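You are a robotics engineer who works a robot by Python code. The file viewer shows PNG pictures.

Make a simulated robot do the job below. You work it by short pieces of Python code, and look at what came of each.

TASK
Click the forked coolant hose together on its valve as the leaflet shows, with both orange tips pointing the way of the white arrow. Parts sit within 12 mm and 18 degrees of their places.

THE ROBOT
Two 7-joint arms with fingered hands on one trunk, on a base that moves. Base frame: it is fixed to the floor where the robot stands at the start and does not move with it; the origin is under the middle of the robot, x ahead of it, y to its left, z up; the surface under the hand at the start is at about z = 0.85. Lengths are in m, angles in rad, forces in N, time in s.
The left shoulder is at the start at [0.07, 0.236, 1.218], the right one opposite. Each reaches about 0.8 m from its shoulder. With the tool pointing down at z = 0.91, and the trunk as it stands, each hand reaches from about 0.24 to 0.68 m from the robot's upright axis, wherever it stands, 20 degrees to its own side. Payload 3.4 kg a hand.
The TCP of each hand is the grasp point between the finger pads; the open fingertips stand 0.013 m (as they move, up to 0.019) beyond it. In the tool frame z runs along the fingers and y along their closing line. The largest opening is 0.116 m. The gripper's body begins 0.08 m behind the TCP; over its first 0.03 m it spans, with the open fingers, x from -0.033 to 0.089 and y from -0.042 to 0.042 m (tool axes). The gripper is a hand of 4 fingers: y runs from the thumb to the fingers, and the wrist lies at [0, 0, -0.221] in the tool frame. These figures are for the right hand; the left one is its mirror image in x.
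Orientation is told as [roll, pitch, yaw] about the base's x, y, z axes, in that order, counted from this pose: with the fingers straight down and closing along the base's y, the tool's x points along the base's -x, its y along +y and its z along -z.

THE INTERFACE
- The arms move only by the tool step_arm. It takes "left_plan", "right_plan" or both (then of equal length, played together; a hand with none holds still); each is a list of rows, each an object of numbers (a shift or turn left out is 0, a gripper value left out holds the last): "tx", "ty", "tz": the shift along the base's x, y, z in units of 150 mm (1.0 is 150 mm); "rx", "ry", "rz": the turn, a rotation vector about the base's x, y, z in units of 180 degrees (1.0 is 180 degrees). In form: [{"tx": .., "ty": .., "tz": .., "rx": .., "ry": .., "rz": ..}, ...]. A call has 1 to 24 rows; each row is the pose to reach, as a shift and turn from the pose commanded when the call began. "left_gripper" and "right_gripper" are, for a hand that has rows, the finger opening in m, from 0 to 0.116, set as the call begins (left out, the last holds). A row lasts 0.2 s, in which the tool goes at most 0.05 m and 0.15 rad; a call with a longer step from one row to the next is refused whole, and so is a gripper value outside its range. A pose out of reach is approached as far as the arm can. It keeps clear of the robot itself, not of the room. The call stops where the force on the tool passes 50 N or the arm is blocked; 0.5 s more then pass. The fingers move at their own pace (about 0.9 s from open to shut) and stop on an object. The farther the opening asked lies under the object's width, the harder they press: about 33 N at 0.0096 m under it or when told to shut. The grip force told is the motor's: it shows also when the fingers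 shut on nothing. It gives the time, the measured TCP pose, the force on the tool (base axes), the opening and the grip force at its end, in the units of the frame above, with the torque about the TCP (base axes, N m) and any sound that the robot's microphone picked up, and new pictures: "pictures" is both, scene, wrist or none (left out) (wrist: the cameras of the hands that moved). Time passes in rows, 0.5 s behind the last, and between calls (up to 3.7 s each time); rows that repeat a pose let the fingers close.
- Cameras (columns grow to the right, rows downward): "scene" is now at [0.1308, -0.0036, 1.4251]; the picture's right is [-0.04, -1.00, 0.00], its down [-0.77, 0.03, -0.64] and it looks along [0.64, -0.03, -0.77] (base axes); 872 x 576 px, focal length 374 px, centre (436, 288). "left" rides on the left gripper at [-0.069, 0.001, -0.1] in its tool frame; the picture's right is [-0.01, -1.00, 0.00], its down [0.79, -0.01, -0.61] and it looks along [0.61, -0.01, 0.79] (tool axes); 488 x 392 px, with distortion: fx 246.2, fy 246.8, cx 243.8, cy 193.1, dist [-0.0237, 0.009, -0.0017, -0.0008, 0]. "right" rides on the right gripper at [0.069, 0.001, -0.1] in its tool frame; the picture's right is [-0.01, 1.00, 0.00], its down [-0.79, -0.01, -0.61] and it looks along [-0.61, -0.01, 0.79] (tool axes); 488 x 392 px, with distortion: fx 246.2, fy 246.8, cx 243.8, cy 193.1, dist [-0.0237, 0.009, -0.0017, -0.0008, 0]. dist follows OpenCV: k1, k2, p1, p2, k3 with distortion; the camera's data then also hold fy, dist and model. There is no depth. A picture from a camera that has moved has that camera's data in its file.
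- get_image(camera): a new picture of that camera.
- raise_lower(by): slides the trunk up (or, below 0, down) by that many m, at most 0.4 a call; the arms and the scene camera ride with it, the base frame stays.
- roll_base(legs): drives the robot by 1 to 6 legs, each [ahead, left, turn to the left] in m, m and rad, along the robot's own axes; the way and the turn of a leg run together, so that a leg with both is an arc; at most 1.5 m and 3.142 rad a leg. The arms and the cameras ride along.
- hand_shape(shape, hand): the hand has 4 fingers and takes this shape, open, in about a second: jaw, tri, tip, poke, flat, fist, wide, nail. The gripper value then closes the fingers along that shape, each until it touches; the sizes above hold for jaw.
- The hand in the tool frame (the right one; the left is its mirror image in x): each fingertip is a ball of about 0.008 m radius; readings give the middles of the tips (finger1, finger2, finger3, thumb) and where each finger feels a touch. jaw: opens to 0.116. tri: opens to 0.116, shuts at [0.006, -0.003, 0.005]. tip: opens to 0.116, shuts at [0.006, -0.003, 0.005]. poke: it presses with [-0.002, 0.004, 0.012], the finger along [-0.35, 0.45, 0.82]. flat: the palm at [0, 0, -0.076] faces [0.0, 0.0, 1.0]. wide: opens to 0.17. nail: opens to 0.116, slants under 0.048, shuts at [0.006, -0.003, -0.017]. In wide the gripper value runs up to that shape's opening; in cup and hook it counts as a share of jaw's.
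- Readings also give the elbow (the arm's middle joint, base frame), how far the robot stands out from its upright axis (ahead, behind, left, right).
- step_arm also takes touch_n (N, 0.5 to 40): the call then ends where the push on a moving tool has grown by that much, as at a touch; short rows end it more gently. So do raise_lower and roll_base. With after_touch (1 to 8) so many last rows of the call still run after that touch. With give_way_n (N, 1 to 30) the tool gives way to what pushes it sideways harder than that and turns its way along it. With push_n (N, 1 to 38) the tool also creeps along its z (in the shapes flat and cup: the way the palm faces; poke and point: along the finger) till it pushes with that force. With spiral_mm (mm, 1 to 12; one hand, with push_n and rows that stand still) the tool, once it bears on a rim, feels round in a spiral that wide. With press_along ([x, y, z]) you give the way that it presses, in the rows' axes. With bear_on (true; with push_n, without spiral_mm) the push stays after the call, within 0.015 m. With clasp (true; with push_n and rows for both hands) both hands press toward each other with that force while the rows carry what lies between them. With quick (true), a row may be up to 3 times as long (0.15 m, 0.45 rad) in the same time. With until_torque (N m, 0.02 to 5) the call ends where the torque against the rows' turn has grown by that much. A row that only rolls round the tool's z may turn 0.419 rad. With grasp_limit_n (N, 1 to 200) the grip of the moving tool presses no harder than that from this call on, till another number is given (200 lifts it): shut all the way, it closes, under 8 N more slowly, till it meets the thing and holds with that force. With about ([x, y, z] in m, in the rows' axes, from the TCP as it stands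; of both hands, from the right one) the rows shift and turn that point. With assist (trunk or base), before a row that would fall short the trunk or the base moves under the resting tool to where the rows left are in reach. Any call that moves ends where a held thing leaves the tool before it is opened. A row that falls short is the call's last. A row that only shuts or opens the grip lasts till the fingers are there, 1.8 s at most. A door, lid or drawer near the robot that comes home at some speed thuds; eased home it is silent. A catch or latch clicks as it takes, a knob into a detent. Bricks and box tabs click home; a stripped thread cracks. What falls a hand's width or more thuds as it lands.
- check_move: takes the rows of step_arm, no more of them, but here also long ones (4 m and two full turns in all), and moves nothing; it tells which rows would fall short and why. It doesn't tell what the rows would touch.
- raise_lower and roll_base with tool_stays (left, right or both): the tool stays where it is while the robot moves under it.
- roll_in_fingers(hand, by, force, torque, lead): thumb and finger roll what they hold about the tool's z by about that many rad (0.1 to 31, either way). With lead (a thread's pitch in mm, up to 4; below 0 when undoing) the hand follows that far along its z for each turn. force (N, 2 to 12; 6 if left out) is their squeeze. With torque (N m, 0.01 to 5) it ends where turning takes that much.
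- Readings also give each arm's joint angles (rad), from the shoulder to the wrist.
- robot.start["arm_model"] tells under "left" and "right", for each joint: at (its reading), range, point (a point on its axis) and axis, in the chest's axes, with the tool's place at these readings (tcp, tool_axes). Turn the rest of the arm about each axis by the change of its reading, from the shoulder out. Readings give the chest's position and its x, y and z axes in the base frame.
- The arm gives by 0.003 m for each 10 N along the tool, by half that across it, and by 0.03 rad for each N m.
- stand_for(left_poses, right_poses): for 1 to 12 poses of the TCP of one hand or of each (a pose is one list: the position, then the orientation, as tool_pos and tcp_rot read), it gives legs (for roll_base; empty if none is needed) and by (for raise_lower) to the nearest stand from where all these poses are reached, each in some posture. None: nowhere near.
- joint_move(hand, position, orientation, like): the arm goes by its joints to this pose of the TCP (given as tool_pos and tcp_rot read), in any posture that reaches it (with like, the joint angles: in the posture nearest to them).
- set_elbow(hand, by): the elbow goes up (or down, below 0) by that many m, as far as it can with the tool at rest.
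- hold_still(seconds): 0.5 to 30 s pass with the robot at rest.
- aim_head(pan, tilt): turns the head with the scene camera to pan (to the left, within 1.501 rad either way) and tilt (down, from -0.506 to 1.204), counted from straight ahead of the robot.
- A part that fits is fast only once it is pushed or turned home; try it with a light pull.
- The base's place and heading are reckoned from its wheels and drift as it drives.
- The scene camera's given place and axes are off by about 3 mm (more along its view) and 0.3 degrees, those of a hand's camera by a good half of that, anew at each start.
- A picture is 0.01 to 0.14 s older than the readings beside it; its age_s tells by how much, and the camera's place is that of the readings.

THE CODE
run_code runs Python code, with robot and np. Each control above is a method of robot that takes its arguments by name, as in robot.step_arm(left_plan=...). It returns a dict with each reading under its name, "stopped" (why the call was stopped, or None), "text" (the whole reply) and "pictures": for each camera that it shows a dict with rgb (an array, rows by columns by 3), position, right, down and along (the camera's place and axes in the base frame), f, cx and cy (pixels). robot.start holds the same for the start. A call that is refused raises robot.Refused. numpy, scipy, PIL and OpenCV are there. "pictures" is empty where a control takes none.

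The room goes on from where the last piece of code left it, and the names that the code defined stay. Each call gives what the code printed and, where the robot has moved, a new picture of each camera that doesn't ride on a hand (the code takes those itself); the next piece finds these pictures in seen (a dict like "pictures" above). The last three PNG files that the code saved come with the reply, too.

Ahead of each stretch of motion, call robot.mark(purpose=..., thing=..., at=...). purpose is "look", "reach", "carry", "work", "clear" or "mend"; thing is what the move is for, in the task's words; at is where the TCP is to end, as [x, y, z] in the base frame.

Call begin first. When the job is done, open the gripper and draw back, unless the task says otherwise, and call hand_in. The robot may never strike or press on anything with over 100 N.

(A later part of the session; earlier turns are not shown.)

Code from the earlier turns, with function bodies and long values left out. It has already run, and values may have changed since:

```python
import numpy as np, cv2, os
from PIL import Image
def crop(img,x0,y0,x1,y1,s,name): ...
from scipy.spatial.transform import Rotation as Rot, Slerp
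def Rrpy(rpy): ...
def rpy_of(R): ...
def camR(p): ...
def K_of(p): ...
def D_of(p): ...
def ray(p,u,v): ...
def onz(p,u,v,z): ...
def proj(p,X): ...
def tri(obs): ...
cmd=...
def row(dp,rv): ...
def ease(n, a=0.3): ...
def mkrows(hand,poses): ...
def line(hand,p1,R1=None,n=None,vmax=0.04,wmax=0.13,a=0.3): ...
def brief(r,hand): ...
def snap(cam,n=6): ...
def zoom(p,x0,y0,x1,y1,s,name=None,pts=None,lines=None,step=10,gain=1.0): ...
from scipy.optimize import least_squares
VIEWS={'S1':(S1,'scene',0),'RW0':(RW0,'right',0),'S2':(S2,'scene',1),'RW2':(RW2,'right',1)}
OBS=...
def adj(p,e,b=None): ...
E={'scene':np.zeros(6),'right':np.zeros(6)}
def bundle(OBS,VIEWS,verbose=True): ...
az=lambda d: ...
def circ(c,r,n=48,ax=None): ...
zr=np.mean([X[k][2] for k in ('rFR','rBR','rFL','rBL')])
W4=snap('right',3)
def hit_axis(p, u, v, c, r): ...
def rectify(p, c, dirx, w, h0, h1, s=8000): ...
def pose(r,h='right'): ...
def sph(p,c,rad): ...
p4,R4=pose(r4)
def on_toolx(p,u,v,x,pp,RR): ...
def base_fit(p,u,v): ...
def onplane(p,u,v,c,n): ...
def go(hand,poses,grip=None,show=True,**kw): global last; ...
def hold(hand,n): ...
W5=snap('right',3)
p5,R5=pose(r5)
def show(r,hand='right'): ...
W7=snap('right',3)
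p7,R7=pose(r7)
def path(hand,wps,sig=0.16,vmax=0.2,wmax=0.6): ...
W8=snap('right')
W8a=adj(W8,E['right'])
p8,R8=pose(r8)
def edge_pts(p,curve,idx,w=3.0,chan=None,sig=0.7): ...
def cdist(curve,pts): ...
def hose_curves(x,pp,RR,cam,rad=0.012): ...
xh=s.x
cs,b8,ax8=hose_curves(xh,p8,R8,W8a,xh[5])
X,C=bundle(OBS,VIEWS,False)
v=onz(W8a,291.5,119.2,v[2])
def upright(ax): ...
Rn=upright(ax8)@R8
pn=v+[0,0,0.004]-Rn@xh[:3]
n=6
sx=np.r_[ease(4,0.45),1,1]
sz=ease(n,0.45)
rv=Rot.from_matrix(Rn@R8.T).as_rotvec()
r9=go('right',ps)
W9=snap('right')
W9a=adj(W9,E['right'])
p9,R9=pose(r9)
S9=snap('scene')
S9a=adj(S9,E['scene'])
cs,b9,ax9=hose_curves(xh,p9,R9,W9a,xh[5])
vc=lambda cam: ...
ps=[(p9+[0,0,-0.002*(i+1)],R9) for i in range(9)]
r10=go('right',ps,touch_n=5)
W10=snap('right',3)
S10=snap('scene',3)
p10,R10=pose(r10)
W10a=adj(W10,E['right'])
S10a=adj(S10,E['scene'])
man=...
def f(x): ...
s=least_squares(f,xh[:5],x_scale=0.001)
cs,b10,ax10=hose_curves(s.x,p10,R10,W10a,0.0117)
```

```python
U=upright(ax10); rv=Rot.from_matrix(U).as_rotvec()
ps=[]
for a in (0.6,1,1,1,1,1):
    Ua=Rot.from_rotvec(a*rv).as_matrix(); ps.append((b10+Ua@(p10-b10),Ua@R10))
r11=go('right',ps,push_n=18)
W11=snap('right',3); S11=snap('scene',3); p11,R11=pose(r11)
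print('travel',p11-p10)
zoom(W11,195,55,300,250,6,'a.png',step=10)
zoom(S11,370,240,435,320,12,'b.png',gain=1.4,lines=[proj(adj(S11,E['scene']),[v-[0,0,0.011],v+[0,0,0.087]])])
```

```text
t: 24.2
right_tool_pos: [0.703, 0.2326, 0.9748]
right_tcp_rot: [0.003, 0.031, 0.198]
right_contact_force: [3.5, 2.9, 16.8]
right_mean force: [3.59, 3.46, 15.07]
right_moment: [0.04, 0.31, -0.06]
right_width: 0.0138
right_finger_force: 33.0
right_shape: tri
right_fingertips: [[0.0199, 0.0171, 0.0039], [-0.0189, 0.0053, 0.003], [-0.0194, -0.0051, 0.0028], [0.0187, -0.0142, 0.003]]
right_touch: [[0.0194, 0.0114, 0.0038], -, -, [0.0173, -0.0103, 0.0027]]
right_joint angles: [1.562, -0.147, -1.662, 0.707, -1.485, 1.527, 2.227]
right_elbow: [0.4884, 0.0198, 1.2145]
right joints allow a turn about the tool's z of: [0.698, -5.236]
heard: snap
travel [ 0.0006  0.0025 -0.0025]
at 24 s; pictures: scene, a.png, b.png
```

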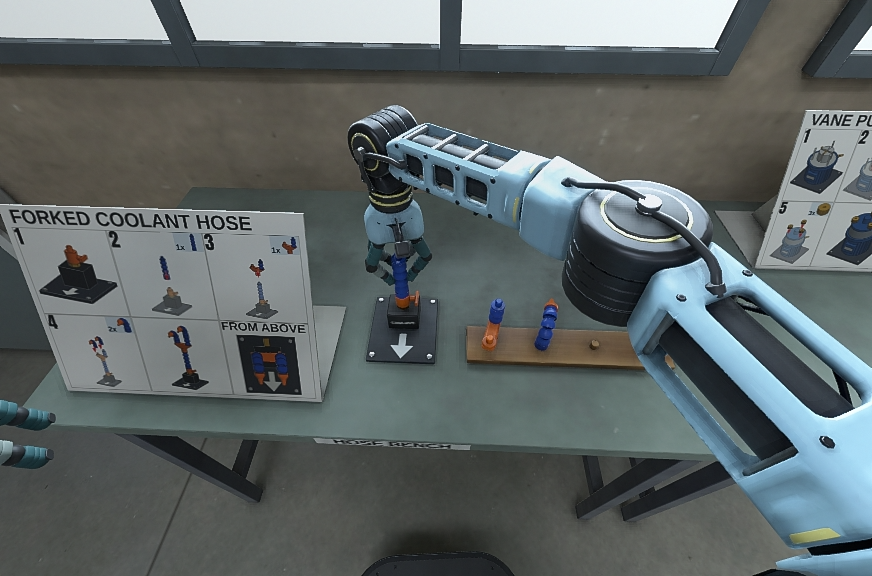

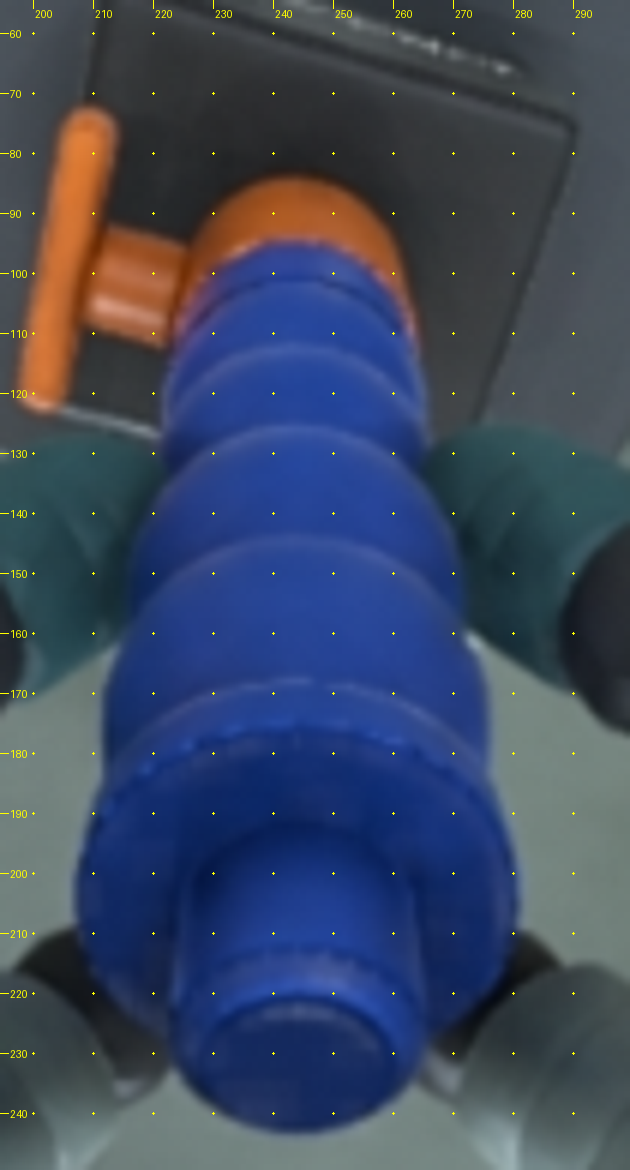

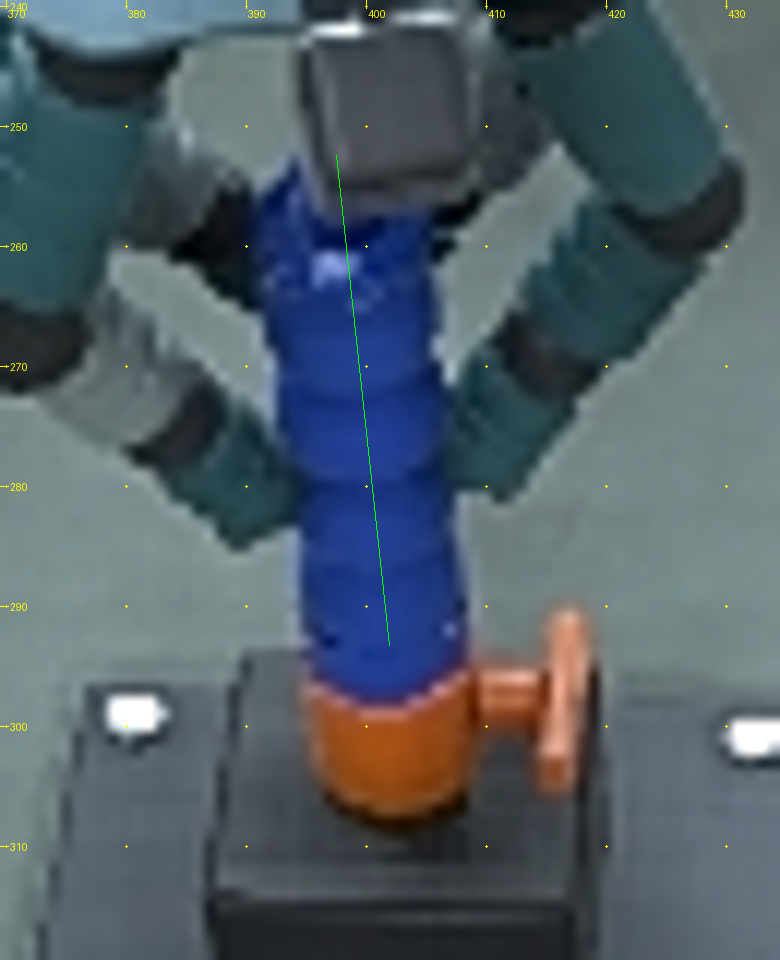

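```python
robot.mark(purpose='work',thing='straight hose piece, light pull',at=(p11+[0,0,0.003]).tolist())
r12=go('right',[(p11+[0,0,dz],R11) for dz in (0.0015,0.003,0.003)])
```

```text
t: 24.9
right_tool_pos: [0.703, 0.2326, 0.9751]
right_tcp_rot: [0.003, 0.031, 0.198]
right_contact_force: [3.3, 3.6, 11.0]
right_moment: [0.03, 0.18, -0.08]
right_width: 0.0135
right_finger_force: 33.0
right_shape: tri
right_fingertips: [[0.0199, 0.0171, 0.0039], [-0.0189, 0.0053, 0.003], [-0.0194, -0.0051, 0.0028], [0.0187, -0.0142, 0.003]]
right_touch: [[0.0187, 0.012, 0.004], -, -, [0.0186, -0.0102, 0.0034]]
right_joint angles: [1.564, -0.141, -1.66, 0.723, -1.485, 1.527, 2.238]
right_elbow: [0.4894, 0.0172, 1.2128]
right joints allow a turn about the tool's z of: [0.698, -5.236]
at 25 s; pictures: scene
```

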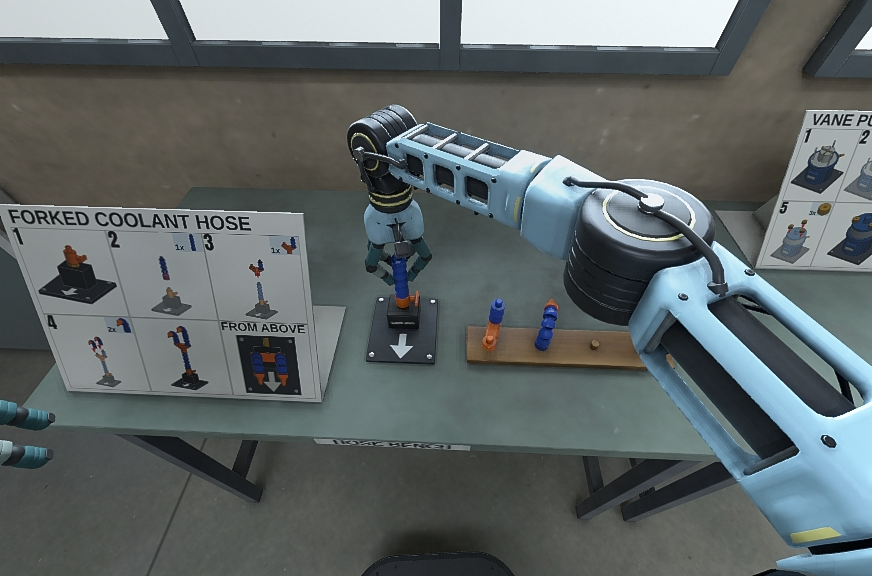

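```python
p12,R12=pose(r12)
r13=go('right',[(p12+[0,0,dz],R12) for dz in (0.003,0.0058,0.0075,0.0075)])
```

```text
t: 25.8
right_tool_pos: [0.7023, 0.2318, 0.977]
right_tcp_rot: [0.003, 0.025, 0.198]
right_contact_force: [1.6, 3.5, -4.4]
right_moment: [0.03, -0.08, -0.05]
right_width: 0.0136
right_finger_force: 32.6
right_shape: tri
right_fingertips: [[0.0199, 0.0171, 0.0039], [-0.0189, 0.0053, 0.003], [-0.0194, -0.0051, 0.0028], [0.0187, -0.0142, 0.003]]
right_touch: [[0.0194, 0.0125, 0.0039], -, -, [0.0178, -0.0101, 0.0026]]
right_joint angles: [1.569, -0.129, -1.662, 0.749, -1.489, 1.524, 2.251]
right_elbow: [0.4886, 0.0156, 1.2124]
right joints allow a turn about the tool's z of: [0.698, -5.236]
at 26 s; pictures: scene
```

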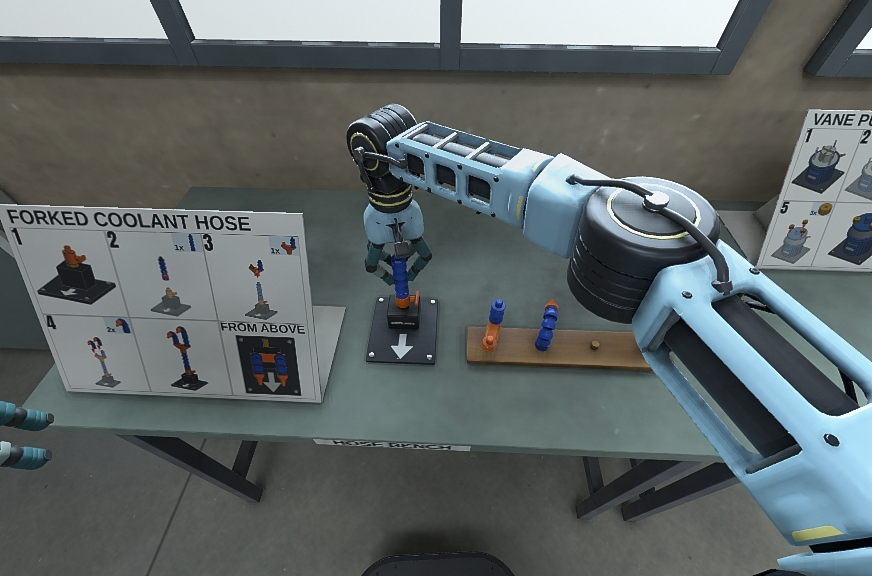

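```python
Yc=(X['Yhi']+X['Ylo'])/2; Yd=(X['Yhi']-X['Ylo'])*[1,1,0]; Yd/=np.linalg.norm(Yd); Yn=np.array([-Yd[1],Yd[0],0]); print(Yc,az(Yd))
ims=[rectify(C[vv],Yc-0.010*Yn,Yd,0.045,zr-0.01,zr+0.10) for vv in ('W3','RW0')]
im=np.clip(np.hstack(ims)*1.1,0,255).astype(np.uint8).copy()
for k in range(0,10): cv2.putText(im,'-%d'%(k*10),(0,int((0.10-k*.01)*8000)+4),0,0.5,(255,255,0))
for o in (0,720):
    for xx in (-0.019,0,0.019): cv2.line(im,(o+int((0.045+xx)*8000),0),(o+int((0.045+xx)*8000),880),(0,255,0))
Image.fromarray(im).save('a.png')
yawY=np.arctan2(Yd[1],Yd[0])+np.pi
cmd['right']=pose(r13)
ps=[(np.array(p),Rrpy([0,0,y])) for p,y in (([0.703,0.232,1.06],0.2),([0.66,0.15,1.06],1.5),([Yc[0],Yc[1],0.99],yawY),([Yc[0],Yc[1],0.895],yawY),([Yc[0],Yc[1],1.07],yawY),([0.684,0.228,1.08],1.49),([0.684,0.228,1.045],1.49))]
print(robot.check_move(right_plan=mkrows('right',ps))['text'])
```

```text
[0.6222 0.079  0.9354] -19.591579885751614
every row is in reach
right fingertips at the last pose, as now bent (base frame): [[0.666, 0.211, 1.042], [0.681, 0.248, 1.043], [0.691, 0.247, 1.043], [0.698, 0.209, 1.044]]
at 26 s; pictures: scene, a.png
```

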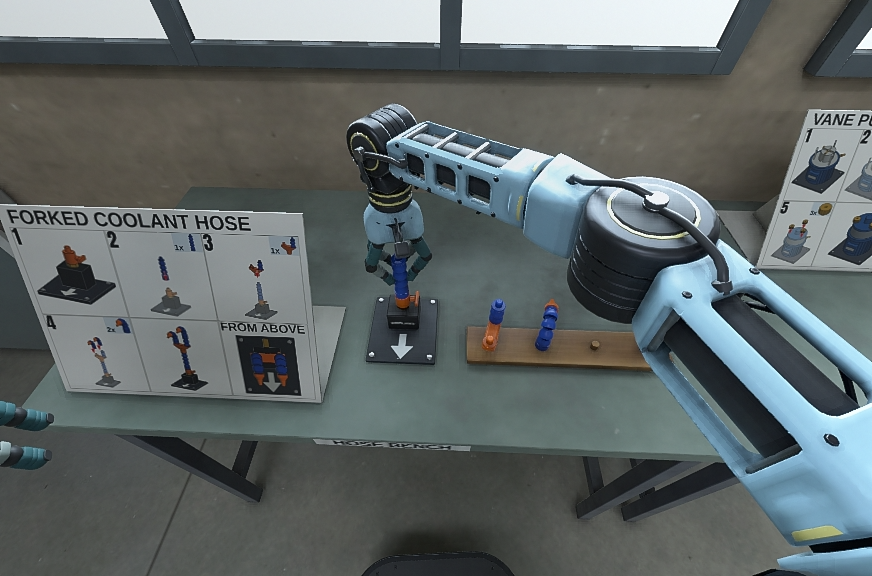

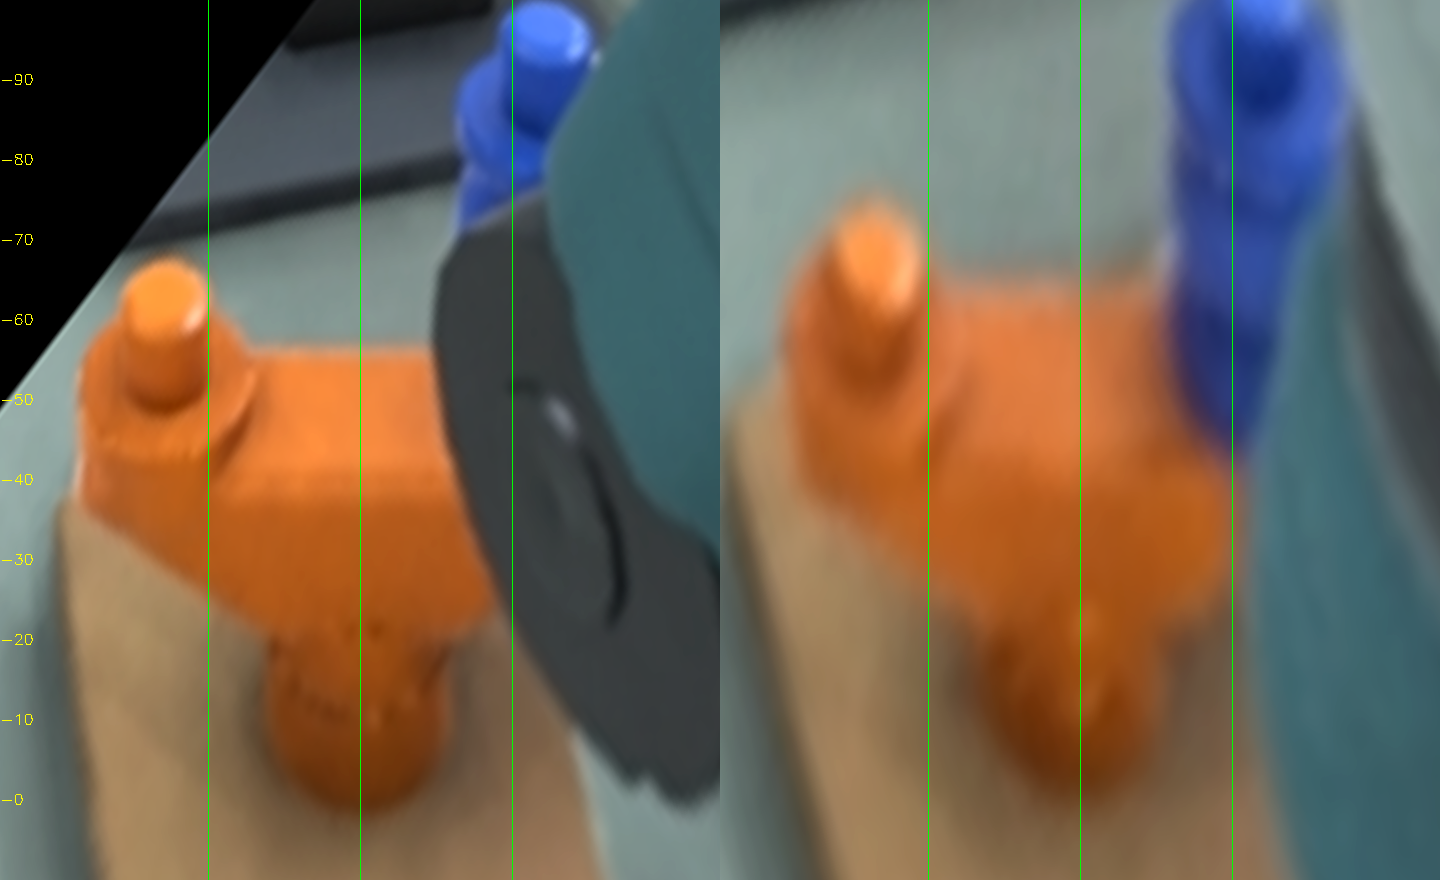

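```python
p13,R13=pose(r13)
robot.mark(purpose='clear',thing='straight hose piece',at=[p13[0],p13[1],1.05])
r=go('right',[(p13+[0,0,-0.002],R13)]*2,grip=0.044,show=False); brief(r,'right'); print(r['right_fingertips'])
if r['right_finger_force']<5:
    p,R=pose(r)
    robot.mark(purpose='reach',thing='fork piece',at=[Yc[0],Yc[1],0.90])
    ps=path('right',[([p[0],p[1],1.03],[0,0.01,0.22],0.15),([p[0]-0.005,p[1]-0.012,1.062],[0,0,0.42]),([0.64,0.115,1.05],[0,0,1.95]),([Yc[0],Yc[1],0.985],[0,0,yawY])],wmax=0.7)
    print(len(ps),max(Rot.from_matrix(a[1]@b[1].T).magnitude() for a,b in zip(ps[1:],ps[:-1])))
    print(np.array([np.r_[q,rpy_of(R_)[2]] for q,R_ in ps]))
```

```text
t 26.8 stopped None
   tool_pos [0.7026, 0.2322, 0.9759];   tcp_rot [0.001, 0.029, 0.199];   contact_force [-0.2, 0.3, -0.6];   moment [0.03, -0.02, -0.04];   width 0.043;   finger_force 0.0;
[[0.0187, 0.0319, 0.0044], [-0.0194, 0.0263, 0.0047], [-0.0186, -0.0269, 0.0046], [0.0181, -0.0301, 0.0036]]
23 0.13749376648192418
[[0.7026 0.2322 0.9826 0.2018]
 [0.7025 0.2319 1.0012 0.2135]
 [0.7015 0.2297 1.0266 0.2576]
 [0.6989 0.2237 1.0478 0.358 ]
 [0.6947 0.2152 1.0585 0.49  ]
 [0.6898 0.2059 1.0602 0.6273]
 [0.6846 0.1965 1.0593 0.7647]
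 [0.6794 0.187  1.0582 0.9022]
 [0.6743 0.1776 1.0571 1.0397]
 [0.6691 0.1681 1.0561 1.1772]
 [0.6639 0.1587 1.055  1.3147]
 [0.6587 0.1492 1.0539 1.4522]
 [0.6536 0.1398 1.0528 1.5897]
 [0.6484 0.1303 1.0517 1.7272]
 [0.6434 0.1212 1.0497 1.8647]
 [0.6393 0.1134 1.0445 2.0022]
 [0.6361 0.107  1.0354 2.1397]
 [0.6332 0.1011 1.025  2.2772]
 [0.6303 0.0953 1.0145 2.4147]
 [0.6274 0.0895 1.004  2.5517]
 [0.6247 0.0841 0.9941 2.6805]
 [0.6229 0.0804 0.9874 2.7682]
 [0.6222 0.079  0.985  2.7997]]
at 27 s; pictures: scene
```

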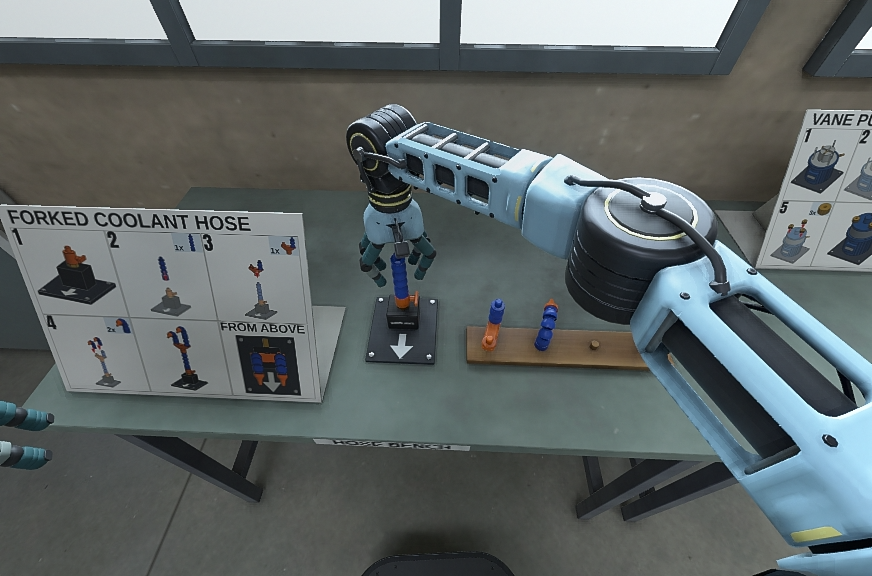

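```python
r14=go('right',ps)
W14=snap('right'); S14=snap('scene'); p14,R14=pose(r14)
W14a=adj(W14,E['right']); S14a=adj(S14,E['scene'])
Lc=lambda cam:[proj(cam,circ(X[k],0.0042)) for k in ('Yhi','Ylo')]+[proj(cam,circ(X[k]-[0,0,0.011],0.0115)) for k in ('Yhi','Ylo')]
zoom(W14,0,0,488,392,3,'a.png',step=20,lines=Lc(W14a))
zoom(W14,200,60,290,220,8,'b.png',step=10)
zoom(S14,370,235,435,320,12,'c.png',gain=1.4,lines=[proj(S14a,[v-[0,0,0.011],v+[0,0,0.087]])])
```

```text
t: 32.1
right_tool_pos: [0.6221, 0.0785, 0.9852]
right_tcp_rot: [0.003, 0.0, 2.802]
right_contact_force: [0.3, 0.0, 0.3]
right_moment: [0.02, -0.02, 0.0]
right_width: 0.0448
right_finger_force: 0.0
right_shape: tri
right_fingertips: [[0.0193, 0.0301, 0.0043], [-0.0189, 0.0302, 0.0038], [-0.0185, -0.03, 0.0053], [0.0181, -0.0301, 0.0036]]
right_joint angles: [1.56, 0.616, -1.593, 1.737, -1.585, 1.546, -0.106]
right_elbow: [0.4647, -0.1847, 1.2179]
right joints allow a turn about the tool's z of: [3.142, -2.793]
at 32 s; pictures: scene, a.png, b.png, c.png
```

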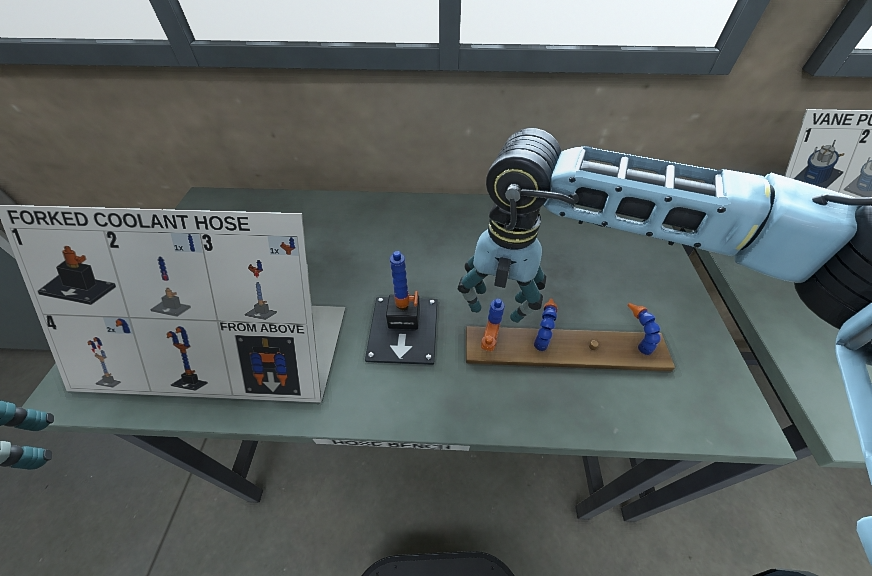

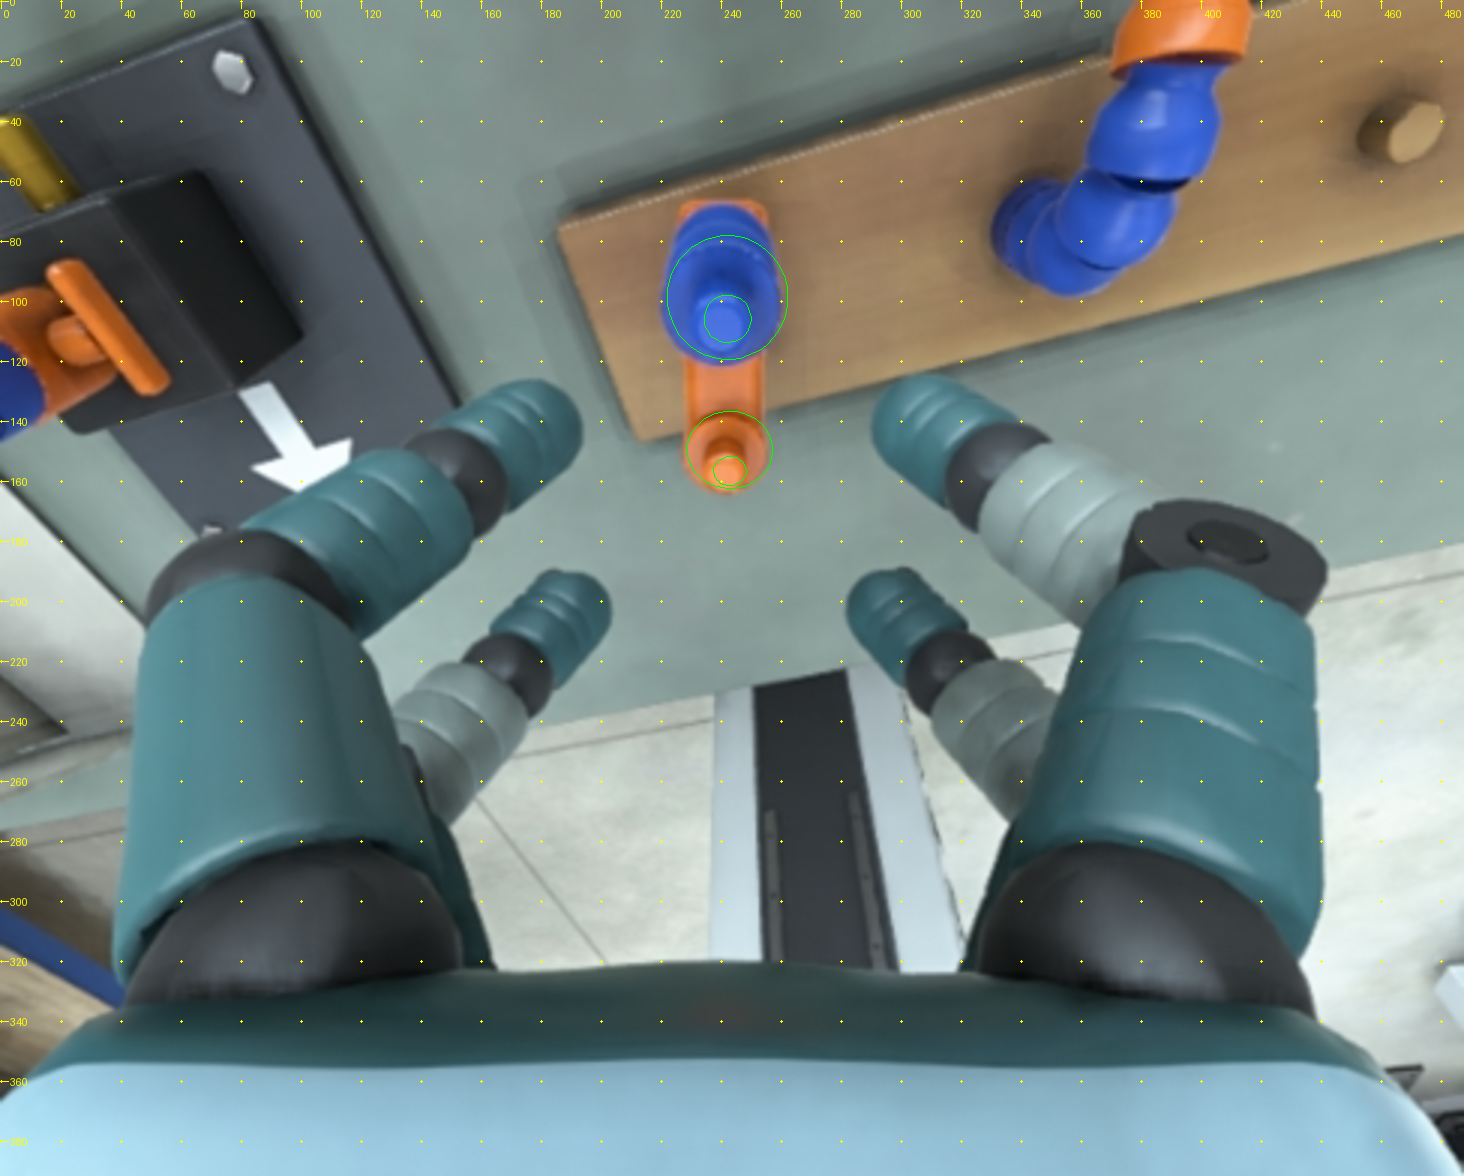

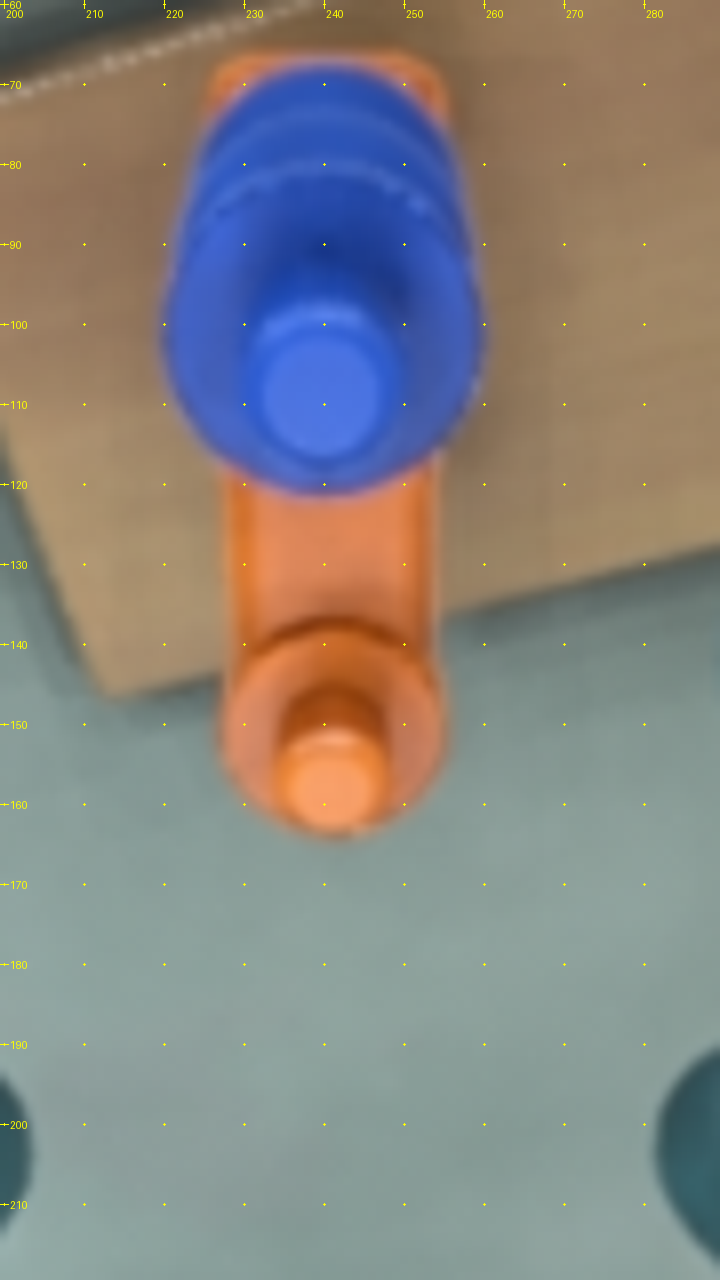

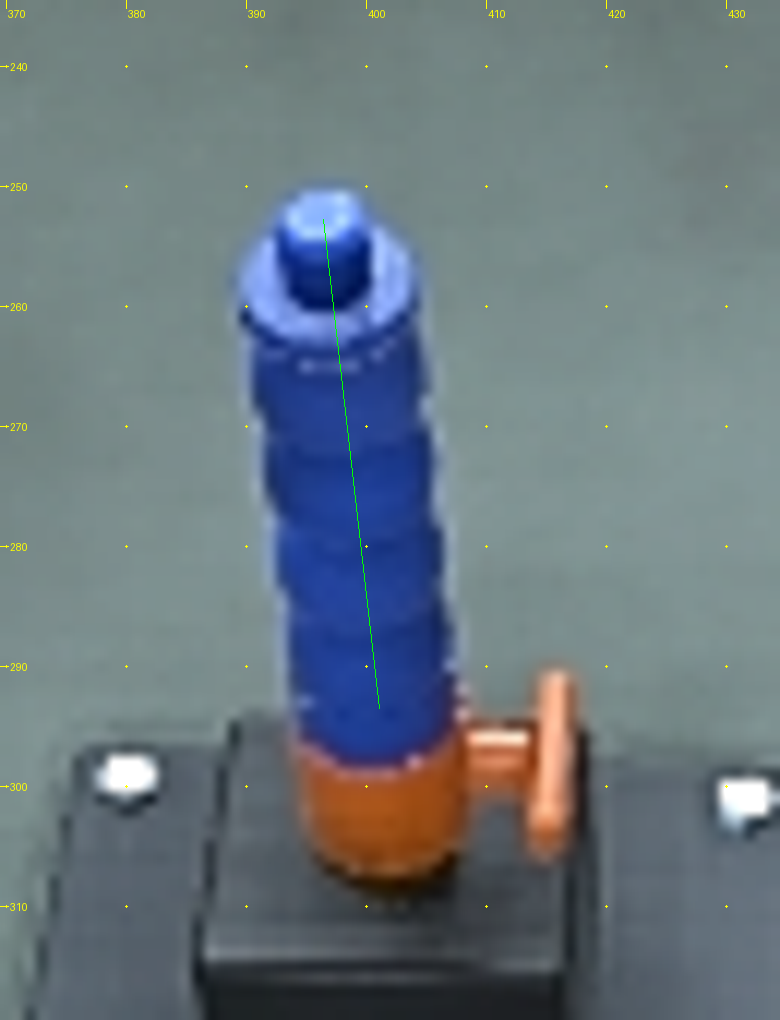

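```python
VIEWS['W14']=(W14,'right',1);VIEWS['S14']=(S14,'scene',1)
OBS['Yhi']['W14']=(239.8,108.9);OBS['Ylo']['W14']=(241.0,158.4);OBS['rBL']['W14']=(185.5,76);OBS['rFL']['W14']=(212.5,146.6);OBS['sBR']['W14']=(77.3,24)
OBS['sFL']['S14']=None; del OBS['sFL']['S14']
OBS['sBL']['S14']=(380,299);OBS['sBR']['S14']=(431.6,301)
X,C=bundle(OBS,VIEWS)
zr=np.mean([X[k][2] for k in ('rFR','rBR','rFL','rBL')]);print('rack z',zr)
Yc=(X['Yhi']+X['Ylo'])/2; Yd=(X['Yhi']-X['Ylo'])*[1,1,0]; print(np.linalg.norm(Yd)); Yd/=np.linalg.norm(Yd); print(Yc,az(Yd))
yawY=np.arctan2(Yd[1],Yd[0])+np.pi
print('cam adj',C['W14']['position']-adj(W14,E['right'])['position'],'cam in tool',R14.T@(W14['position']-p14))
RY=Rrpy([0,0,yawY]); tgt=np.r_[Yc[:2],zr+0.0315+0.0045]; print(tgt,yawY)
r15=go('right',line('right',tgt,RY,n=6,a=0.45))
W15=snap('right'); p15,R15=pose(r15); W15a=adj(W15,E['right'])
zoom(W15,150,80,340,300,5,'a.png',step=10,lines=Lc(W15a))
```

```text
scene [-0.0007 -0.0012 -0.0029  0.0023 -0.0008 -0.0013] 
right [ 0.001  -0.001   0.0004 -0.0004 -0.0019  0.0003] 
base [0.0033 0.004  0.0009] cost 20.110614657624637
valve [0.6834 0.2292 0.9423] sd [0.0006 0.0006 0.002 ] maxres 0.23
Yhi [0.6451 0.0713 0.9527] sd [0.0004 0.0004 0.0017] maxres 0.48
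Ylo [0.5978 0.0882 0.9172] sd [0.0004 0.0004 0.0017] maxres 0.39
str [ 0.6064 -0.0994  0.9619] sd [0.0005 0.0004 0.0018] maxres 0.30
tipA [ 0.6773 -0.0325  0.9114] sd [0.0007 0.0005 0.002 ] maxres 0.42
tipB [ 0.6622 -0.166   0.9109] sd [0.0007 0.0006 0.0021] maxres 0.26
rFR [ 0.5621 -0.2253  0.864 ] sd [0.0006 0.0008 0.0021] maxres 0.28
rBR [ 0.6302 -0.2308  0.8648] sd [0.0008 0.0008 0.0022] maxres 0.40
rFL [0.5908 0.1216 0.8619] sd [0.0004 0.0005 0.0019] maxres 0.50
rBL [0.6589 0.1157 0.8633] sd [0.0004 0.0005 0.0021] maxres 0.37
sFL [0.6083 0.2846 0.8618] sd [0.0007 0.0009 0.0022] maxres 0.10
sFR [0.6002 0.1857 0.8618] sd [0.0006 0.0007 0.0021] maxres 0.27
sBL [0.7276 0.2756 0.8616] sd [0.001  0.001  0.0024] maxres 0.72
sBR [0.7195 0.1761 0.861 ] sd [0.0006 0.0007 0.0021] maxres 0.13
arrL [0.6271 0.2556 0.8583] sd [0.0007 0.0009 0.0022] maxres 0.32
arrR [0.6235 0.2136 0.8598] sd [0.0006 0.0008 0.0021] maxres 0.35
arrT [0.5993 0.2363 0.8578] sd [0.0007 0.0008 0.0022] maxres 0.35
rack z 0.8634853321339678
0.0501856156545727
[0.6215 0.0798 0.935 ] -19.715872159749754
cam adj [ 0.     -0.      0.0001] cam in tool [ 0.0681  0.0004 -0.1019]
[0.6215 0.0798 0.8995] 2.7974857694998745
t: 33.7
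right_tool_pos: [0.6209, 0.0805, 0.8999]
right_tcp_rot: [-0.001, -0.006, 2.802]
right_contact_force: [0.0, 0.5, 0.1]
right_moment: [0.0, -0.02, -0.02]
right_width: 0.0448
right_finger_force: 0.0
right_shape: tri
right_fingertips: [[0.0193, 0.0301, 0.0043], [-0.0189, 0.0302, 0.0038], [-0.0185, -0.03, 0.0053], [0.0181, -0.0301, 0.0036]]
right_joint angles: [1.436, 0.586, -1.7, 1.677, -1.702, 1.379, -0.117]
right_elbow: [0.4626, -0.1773, 1.1845]
right joints allow a turn about the tool's z of: [3.142, -2.793]
at 34 s; pictures: scene, a.png
```

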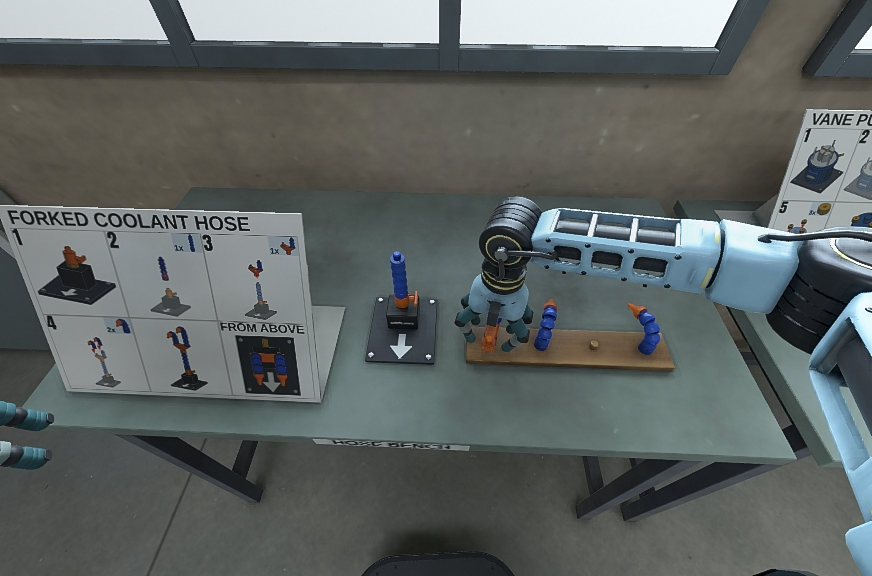

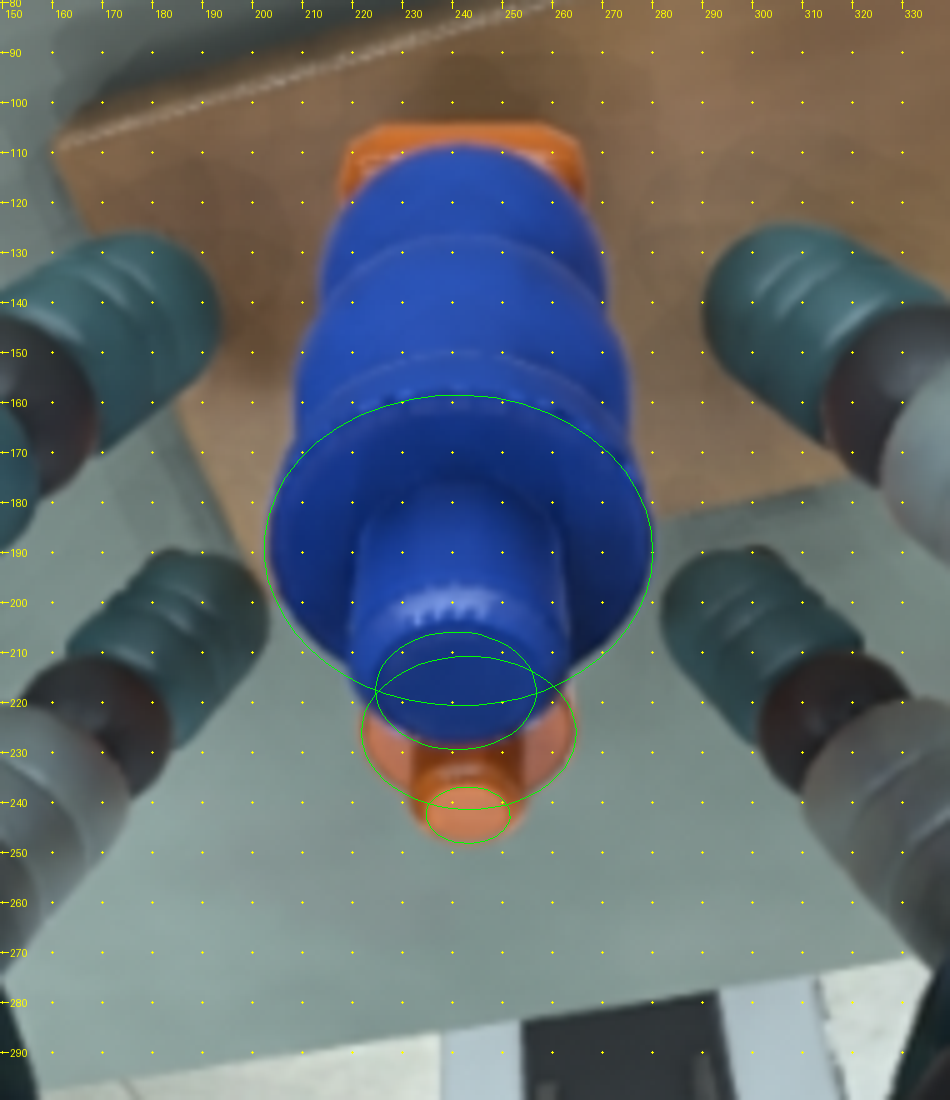

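```python
r16=go('right',hold('right',5),grip=0.0)
W16=snap('right'); p16,R16=pose(r16); W16a=adj(W16,E['right'])
zoom(W16,150,80,340,300,5,'a.png',step=10,lines=Lc(W15a))
```

```text
t: 36.3
right_tool_pos: [0.621, 0.0806, 0.8998]
right_tcp_rot: [-0.001, -0.006, 2.802]
right_contact_force: [0.8, 1.4, -0.3]
right_mean force: [0.29, 0.4, 0.17]
right_moment: [0.03, 0.02, -0.04]
right_width: 0.0175
right_finger_force: 32.9
right_shape: tri
right_fingertips: [[0.0196, 0.0174, 0.0038], [-0.0187, 0.0158, 0.0041], [-0.0201, -0.0141, 0.0037], [0.0176, -0.0139, 0.0028]]
right_touch: [[0.0187, 0.0121, 0.0036], [-0.0191, 0.0117, 0.003], [-0.0196, -0.0091, 0.0041], [0.0174, -0.0089, 0.003]]
right_joint angles: [1.436, 0.586, -1.7, 1.679, -1.703, 1.377, -0.115]
right_elbow: [0.4626, -0.1773, 1.1845]
right joints allow a turn about the tool's z of: [3.142, -2.793]
at 36 s; pictures: scene, a.png
```

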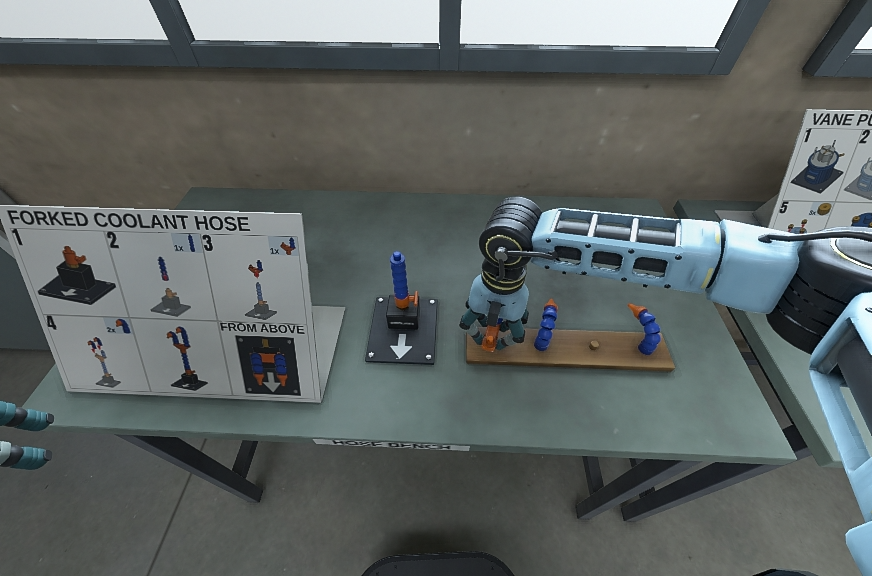

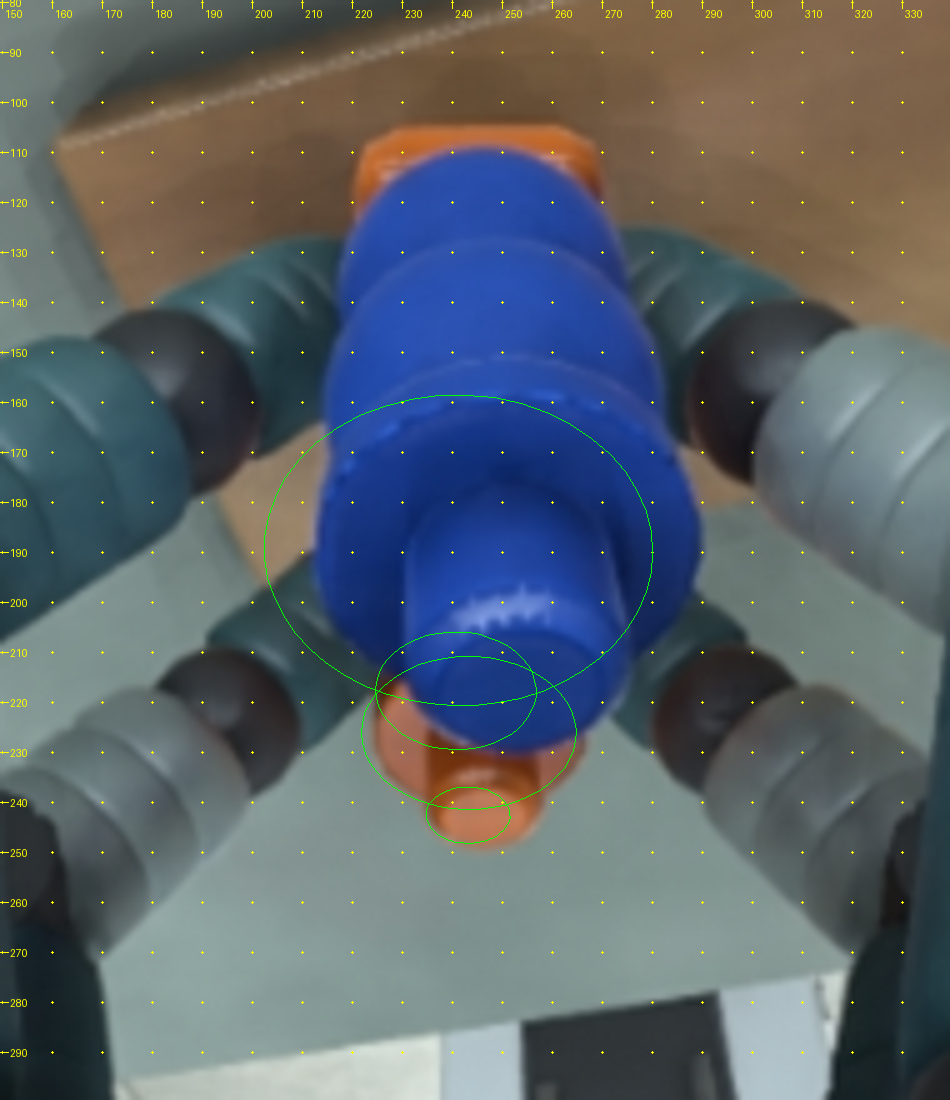

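```python
v=X['valve']; H=v+[0,0,0.087]     # peg top of the straight hose
yawP=np.radians(85.5); print(az(X['sBL']-X['sFL']),az(X['sBR']-X['sFR']),az(X['sFL']-X['sFR'])-90,az(X['sBL']-X['sBR'])-90)
e0=rpy_of(R16); p=p16
end=[H[0],H[1],H[2]+0.036+0.012]
ps=path('right',[([p[0],p[1],0.922],e0,0.05),([p[0],p[1],0.96],e0,0.15),([p[0]+0.012,p[1]+0.025,1.06],[0,0,2.3]),([0.66,0.17,1.095],[0,0,1.8]),([H[0],H[1],1.092],[0,0,yawP]),(end,[0,0,yawP],0.06)],wmax=0.65)
print(len(ps),max(Rot.from_matrix(a[1]@b[1].T).magnitude() for a,b in zip(ps[1:],ps[:-1])))
print(np.array([np.r_[q,rpy_of(R_)[2]] for q,R_ in ps]))
robot.mark(purpose='carry',thing='fork piece',at=[H[0],H[1],H[2]+0.025])
r17=go('right',ps)
W17=snap('right'); S17=snap('scene'); p17,R17=pose(r17); W17a=adj(W17,E['right']); S17a=adj(S17,E['scene'])
hc=lambda cam:[proj(cam,circ(H,0.0042)),proj(cam,circ(H-[0,0,0.011],0.0115)),proj(cam,circ(v-[0,0,0.011],0.0117))]
zoom(W17,150,40,340,270,5,'a.png',step=10,lines=hc(W17a))
zoom(S17,350,170,440,290,10,'b.png',gain=1.4,lines=hc(S17a))
```

```text
-4.321312095112931 -4.6386805265132836 -4.6768743506276 -4.640797813255148
18 0.12319714613114197
[[0.621  0.0806 0.902  2.802 ]
 [0.621  0.0806 0.9082 2.802 ]
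 [0.621  0.0806 0.9191 2.8017]
 [0.6212 0.0809 0.9375 2.7952]
 [0.6221 0.083  0.9621 2.7548]
 [0.6244 0.0877 0.9874 2.6603]
 [0.6273 0.0936 1.012  2.5406]
 [0.6304 0.1002 1.0359 2.4176]
 [0.6344 0.1092 1.0557 2.2944]
 [0.6401 0.1225 1.0684 2.1712]
 [0.6466 0.1381 1.0776 2.048 ]
 [0.6534 0.1542 1.0859 1.9248]
 [0.6608 0.1722 1.0918 1.8016]
 [0.6693 0.1935 1.0933 1.6795]
 [0.6774 0.2141 1.0913 1.5708]
 [0.6822 0.226  1.0858 1.5086]
 [0.6833 0.2289 1.0798 1.4935]
 [0.6834 0.2292 1.0773 1.4923]]
t: 40.3
right_tool_pos: [0.6841, 0.2285, 1.0787]
right_tcp_rot: [-0.002, 0.008, 1.496]
right_contact_force: [0.8, 0.7, 0.0]
right_moment: [0.02, 0.01, -0.04]
right_width: 0.0178
right_finger_force: 32.7
right_shape: tri
right_fingertips: [[0.0196, 0.0174, 0.0038], [-0.0187, 0.0158, 0.0041], [-0.0201, -0.0141, 0.0037], [0.0182, -0.0135, 0.0031]]
right_touch: [[0.019, 0.0123, 0.0044], [-0.0194, 0.0124, 0.0027], [-0.0188, -0.0089, 0.004], [0.0195, -0.0092, 0.0029]]
right_joint angles: [1.73, -0.044, -1.539, 0.932, -1.464, 1.688, 1.061]
right_elbow: [0.4908, -0.0082, 1.2642]
right joints allow a turn about the tool's z of: [1.92, -4.014]
at 40 s; pictures: scene, a.png, b.png
```

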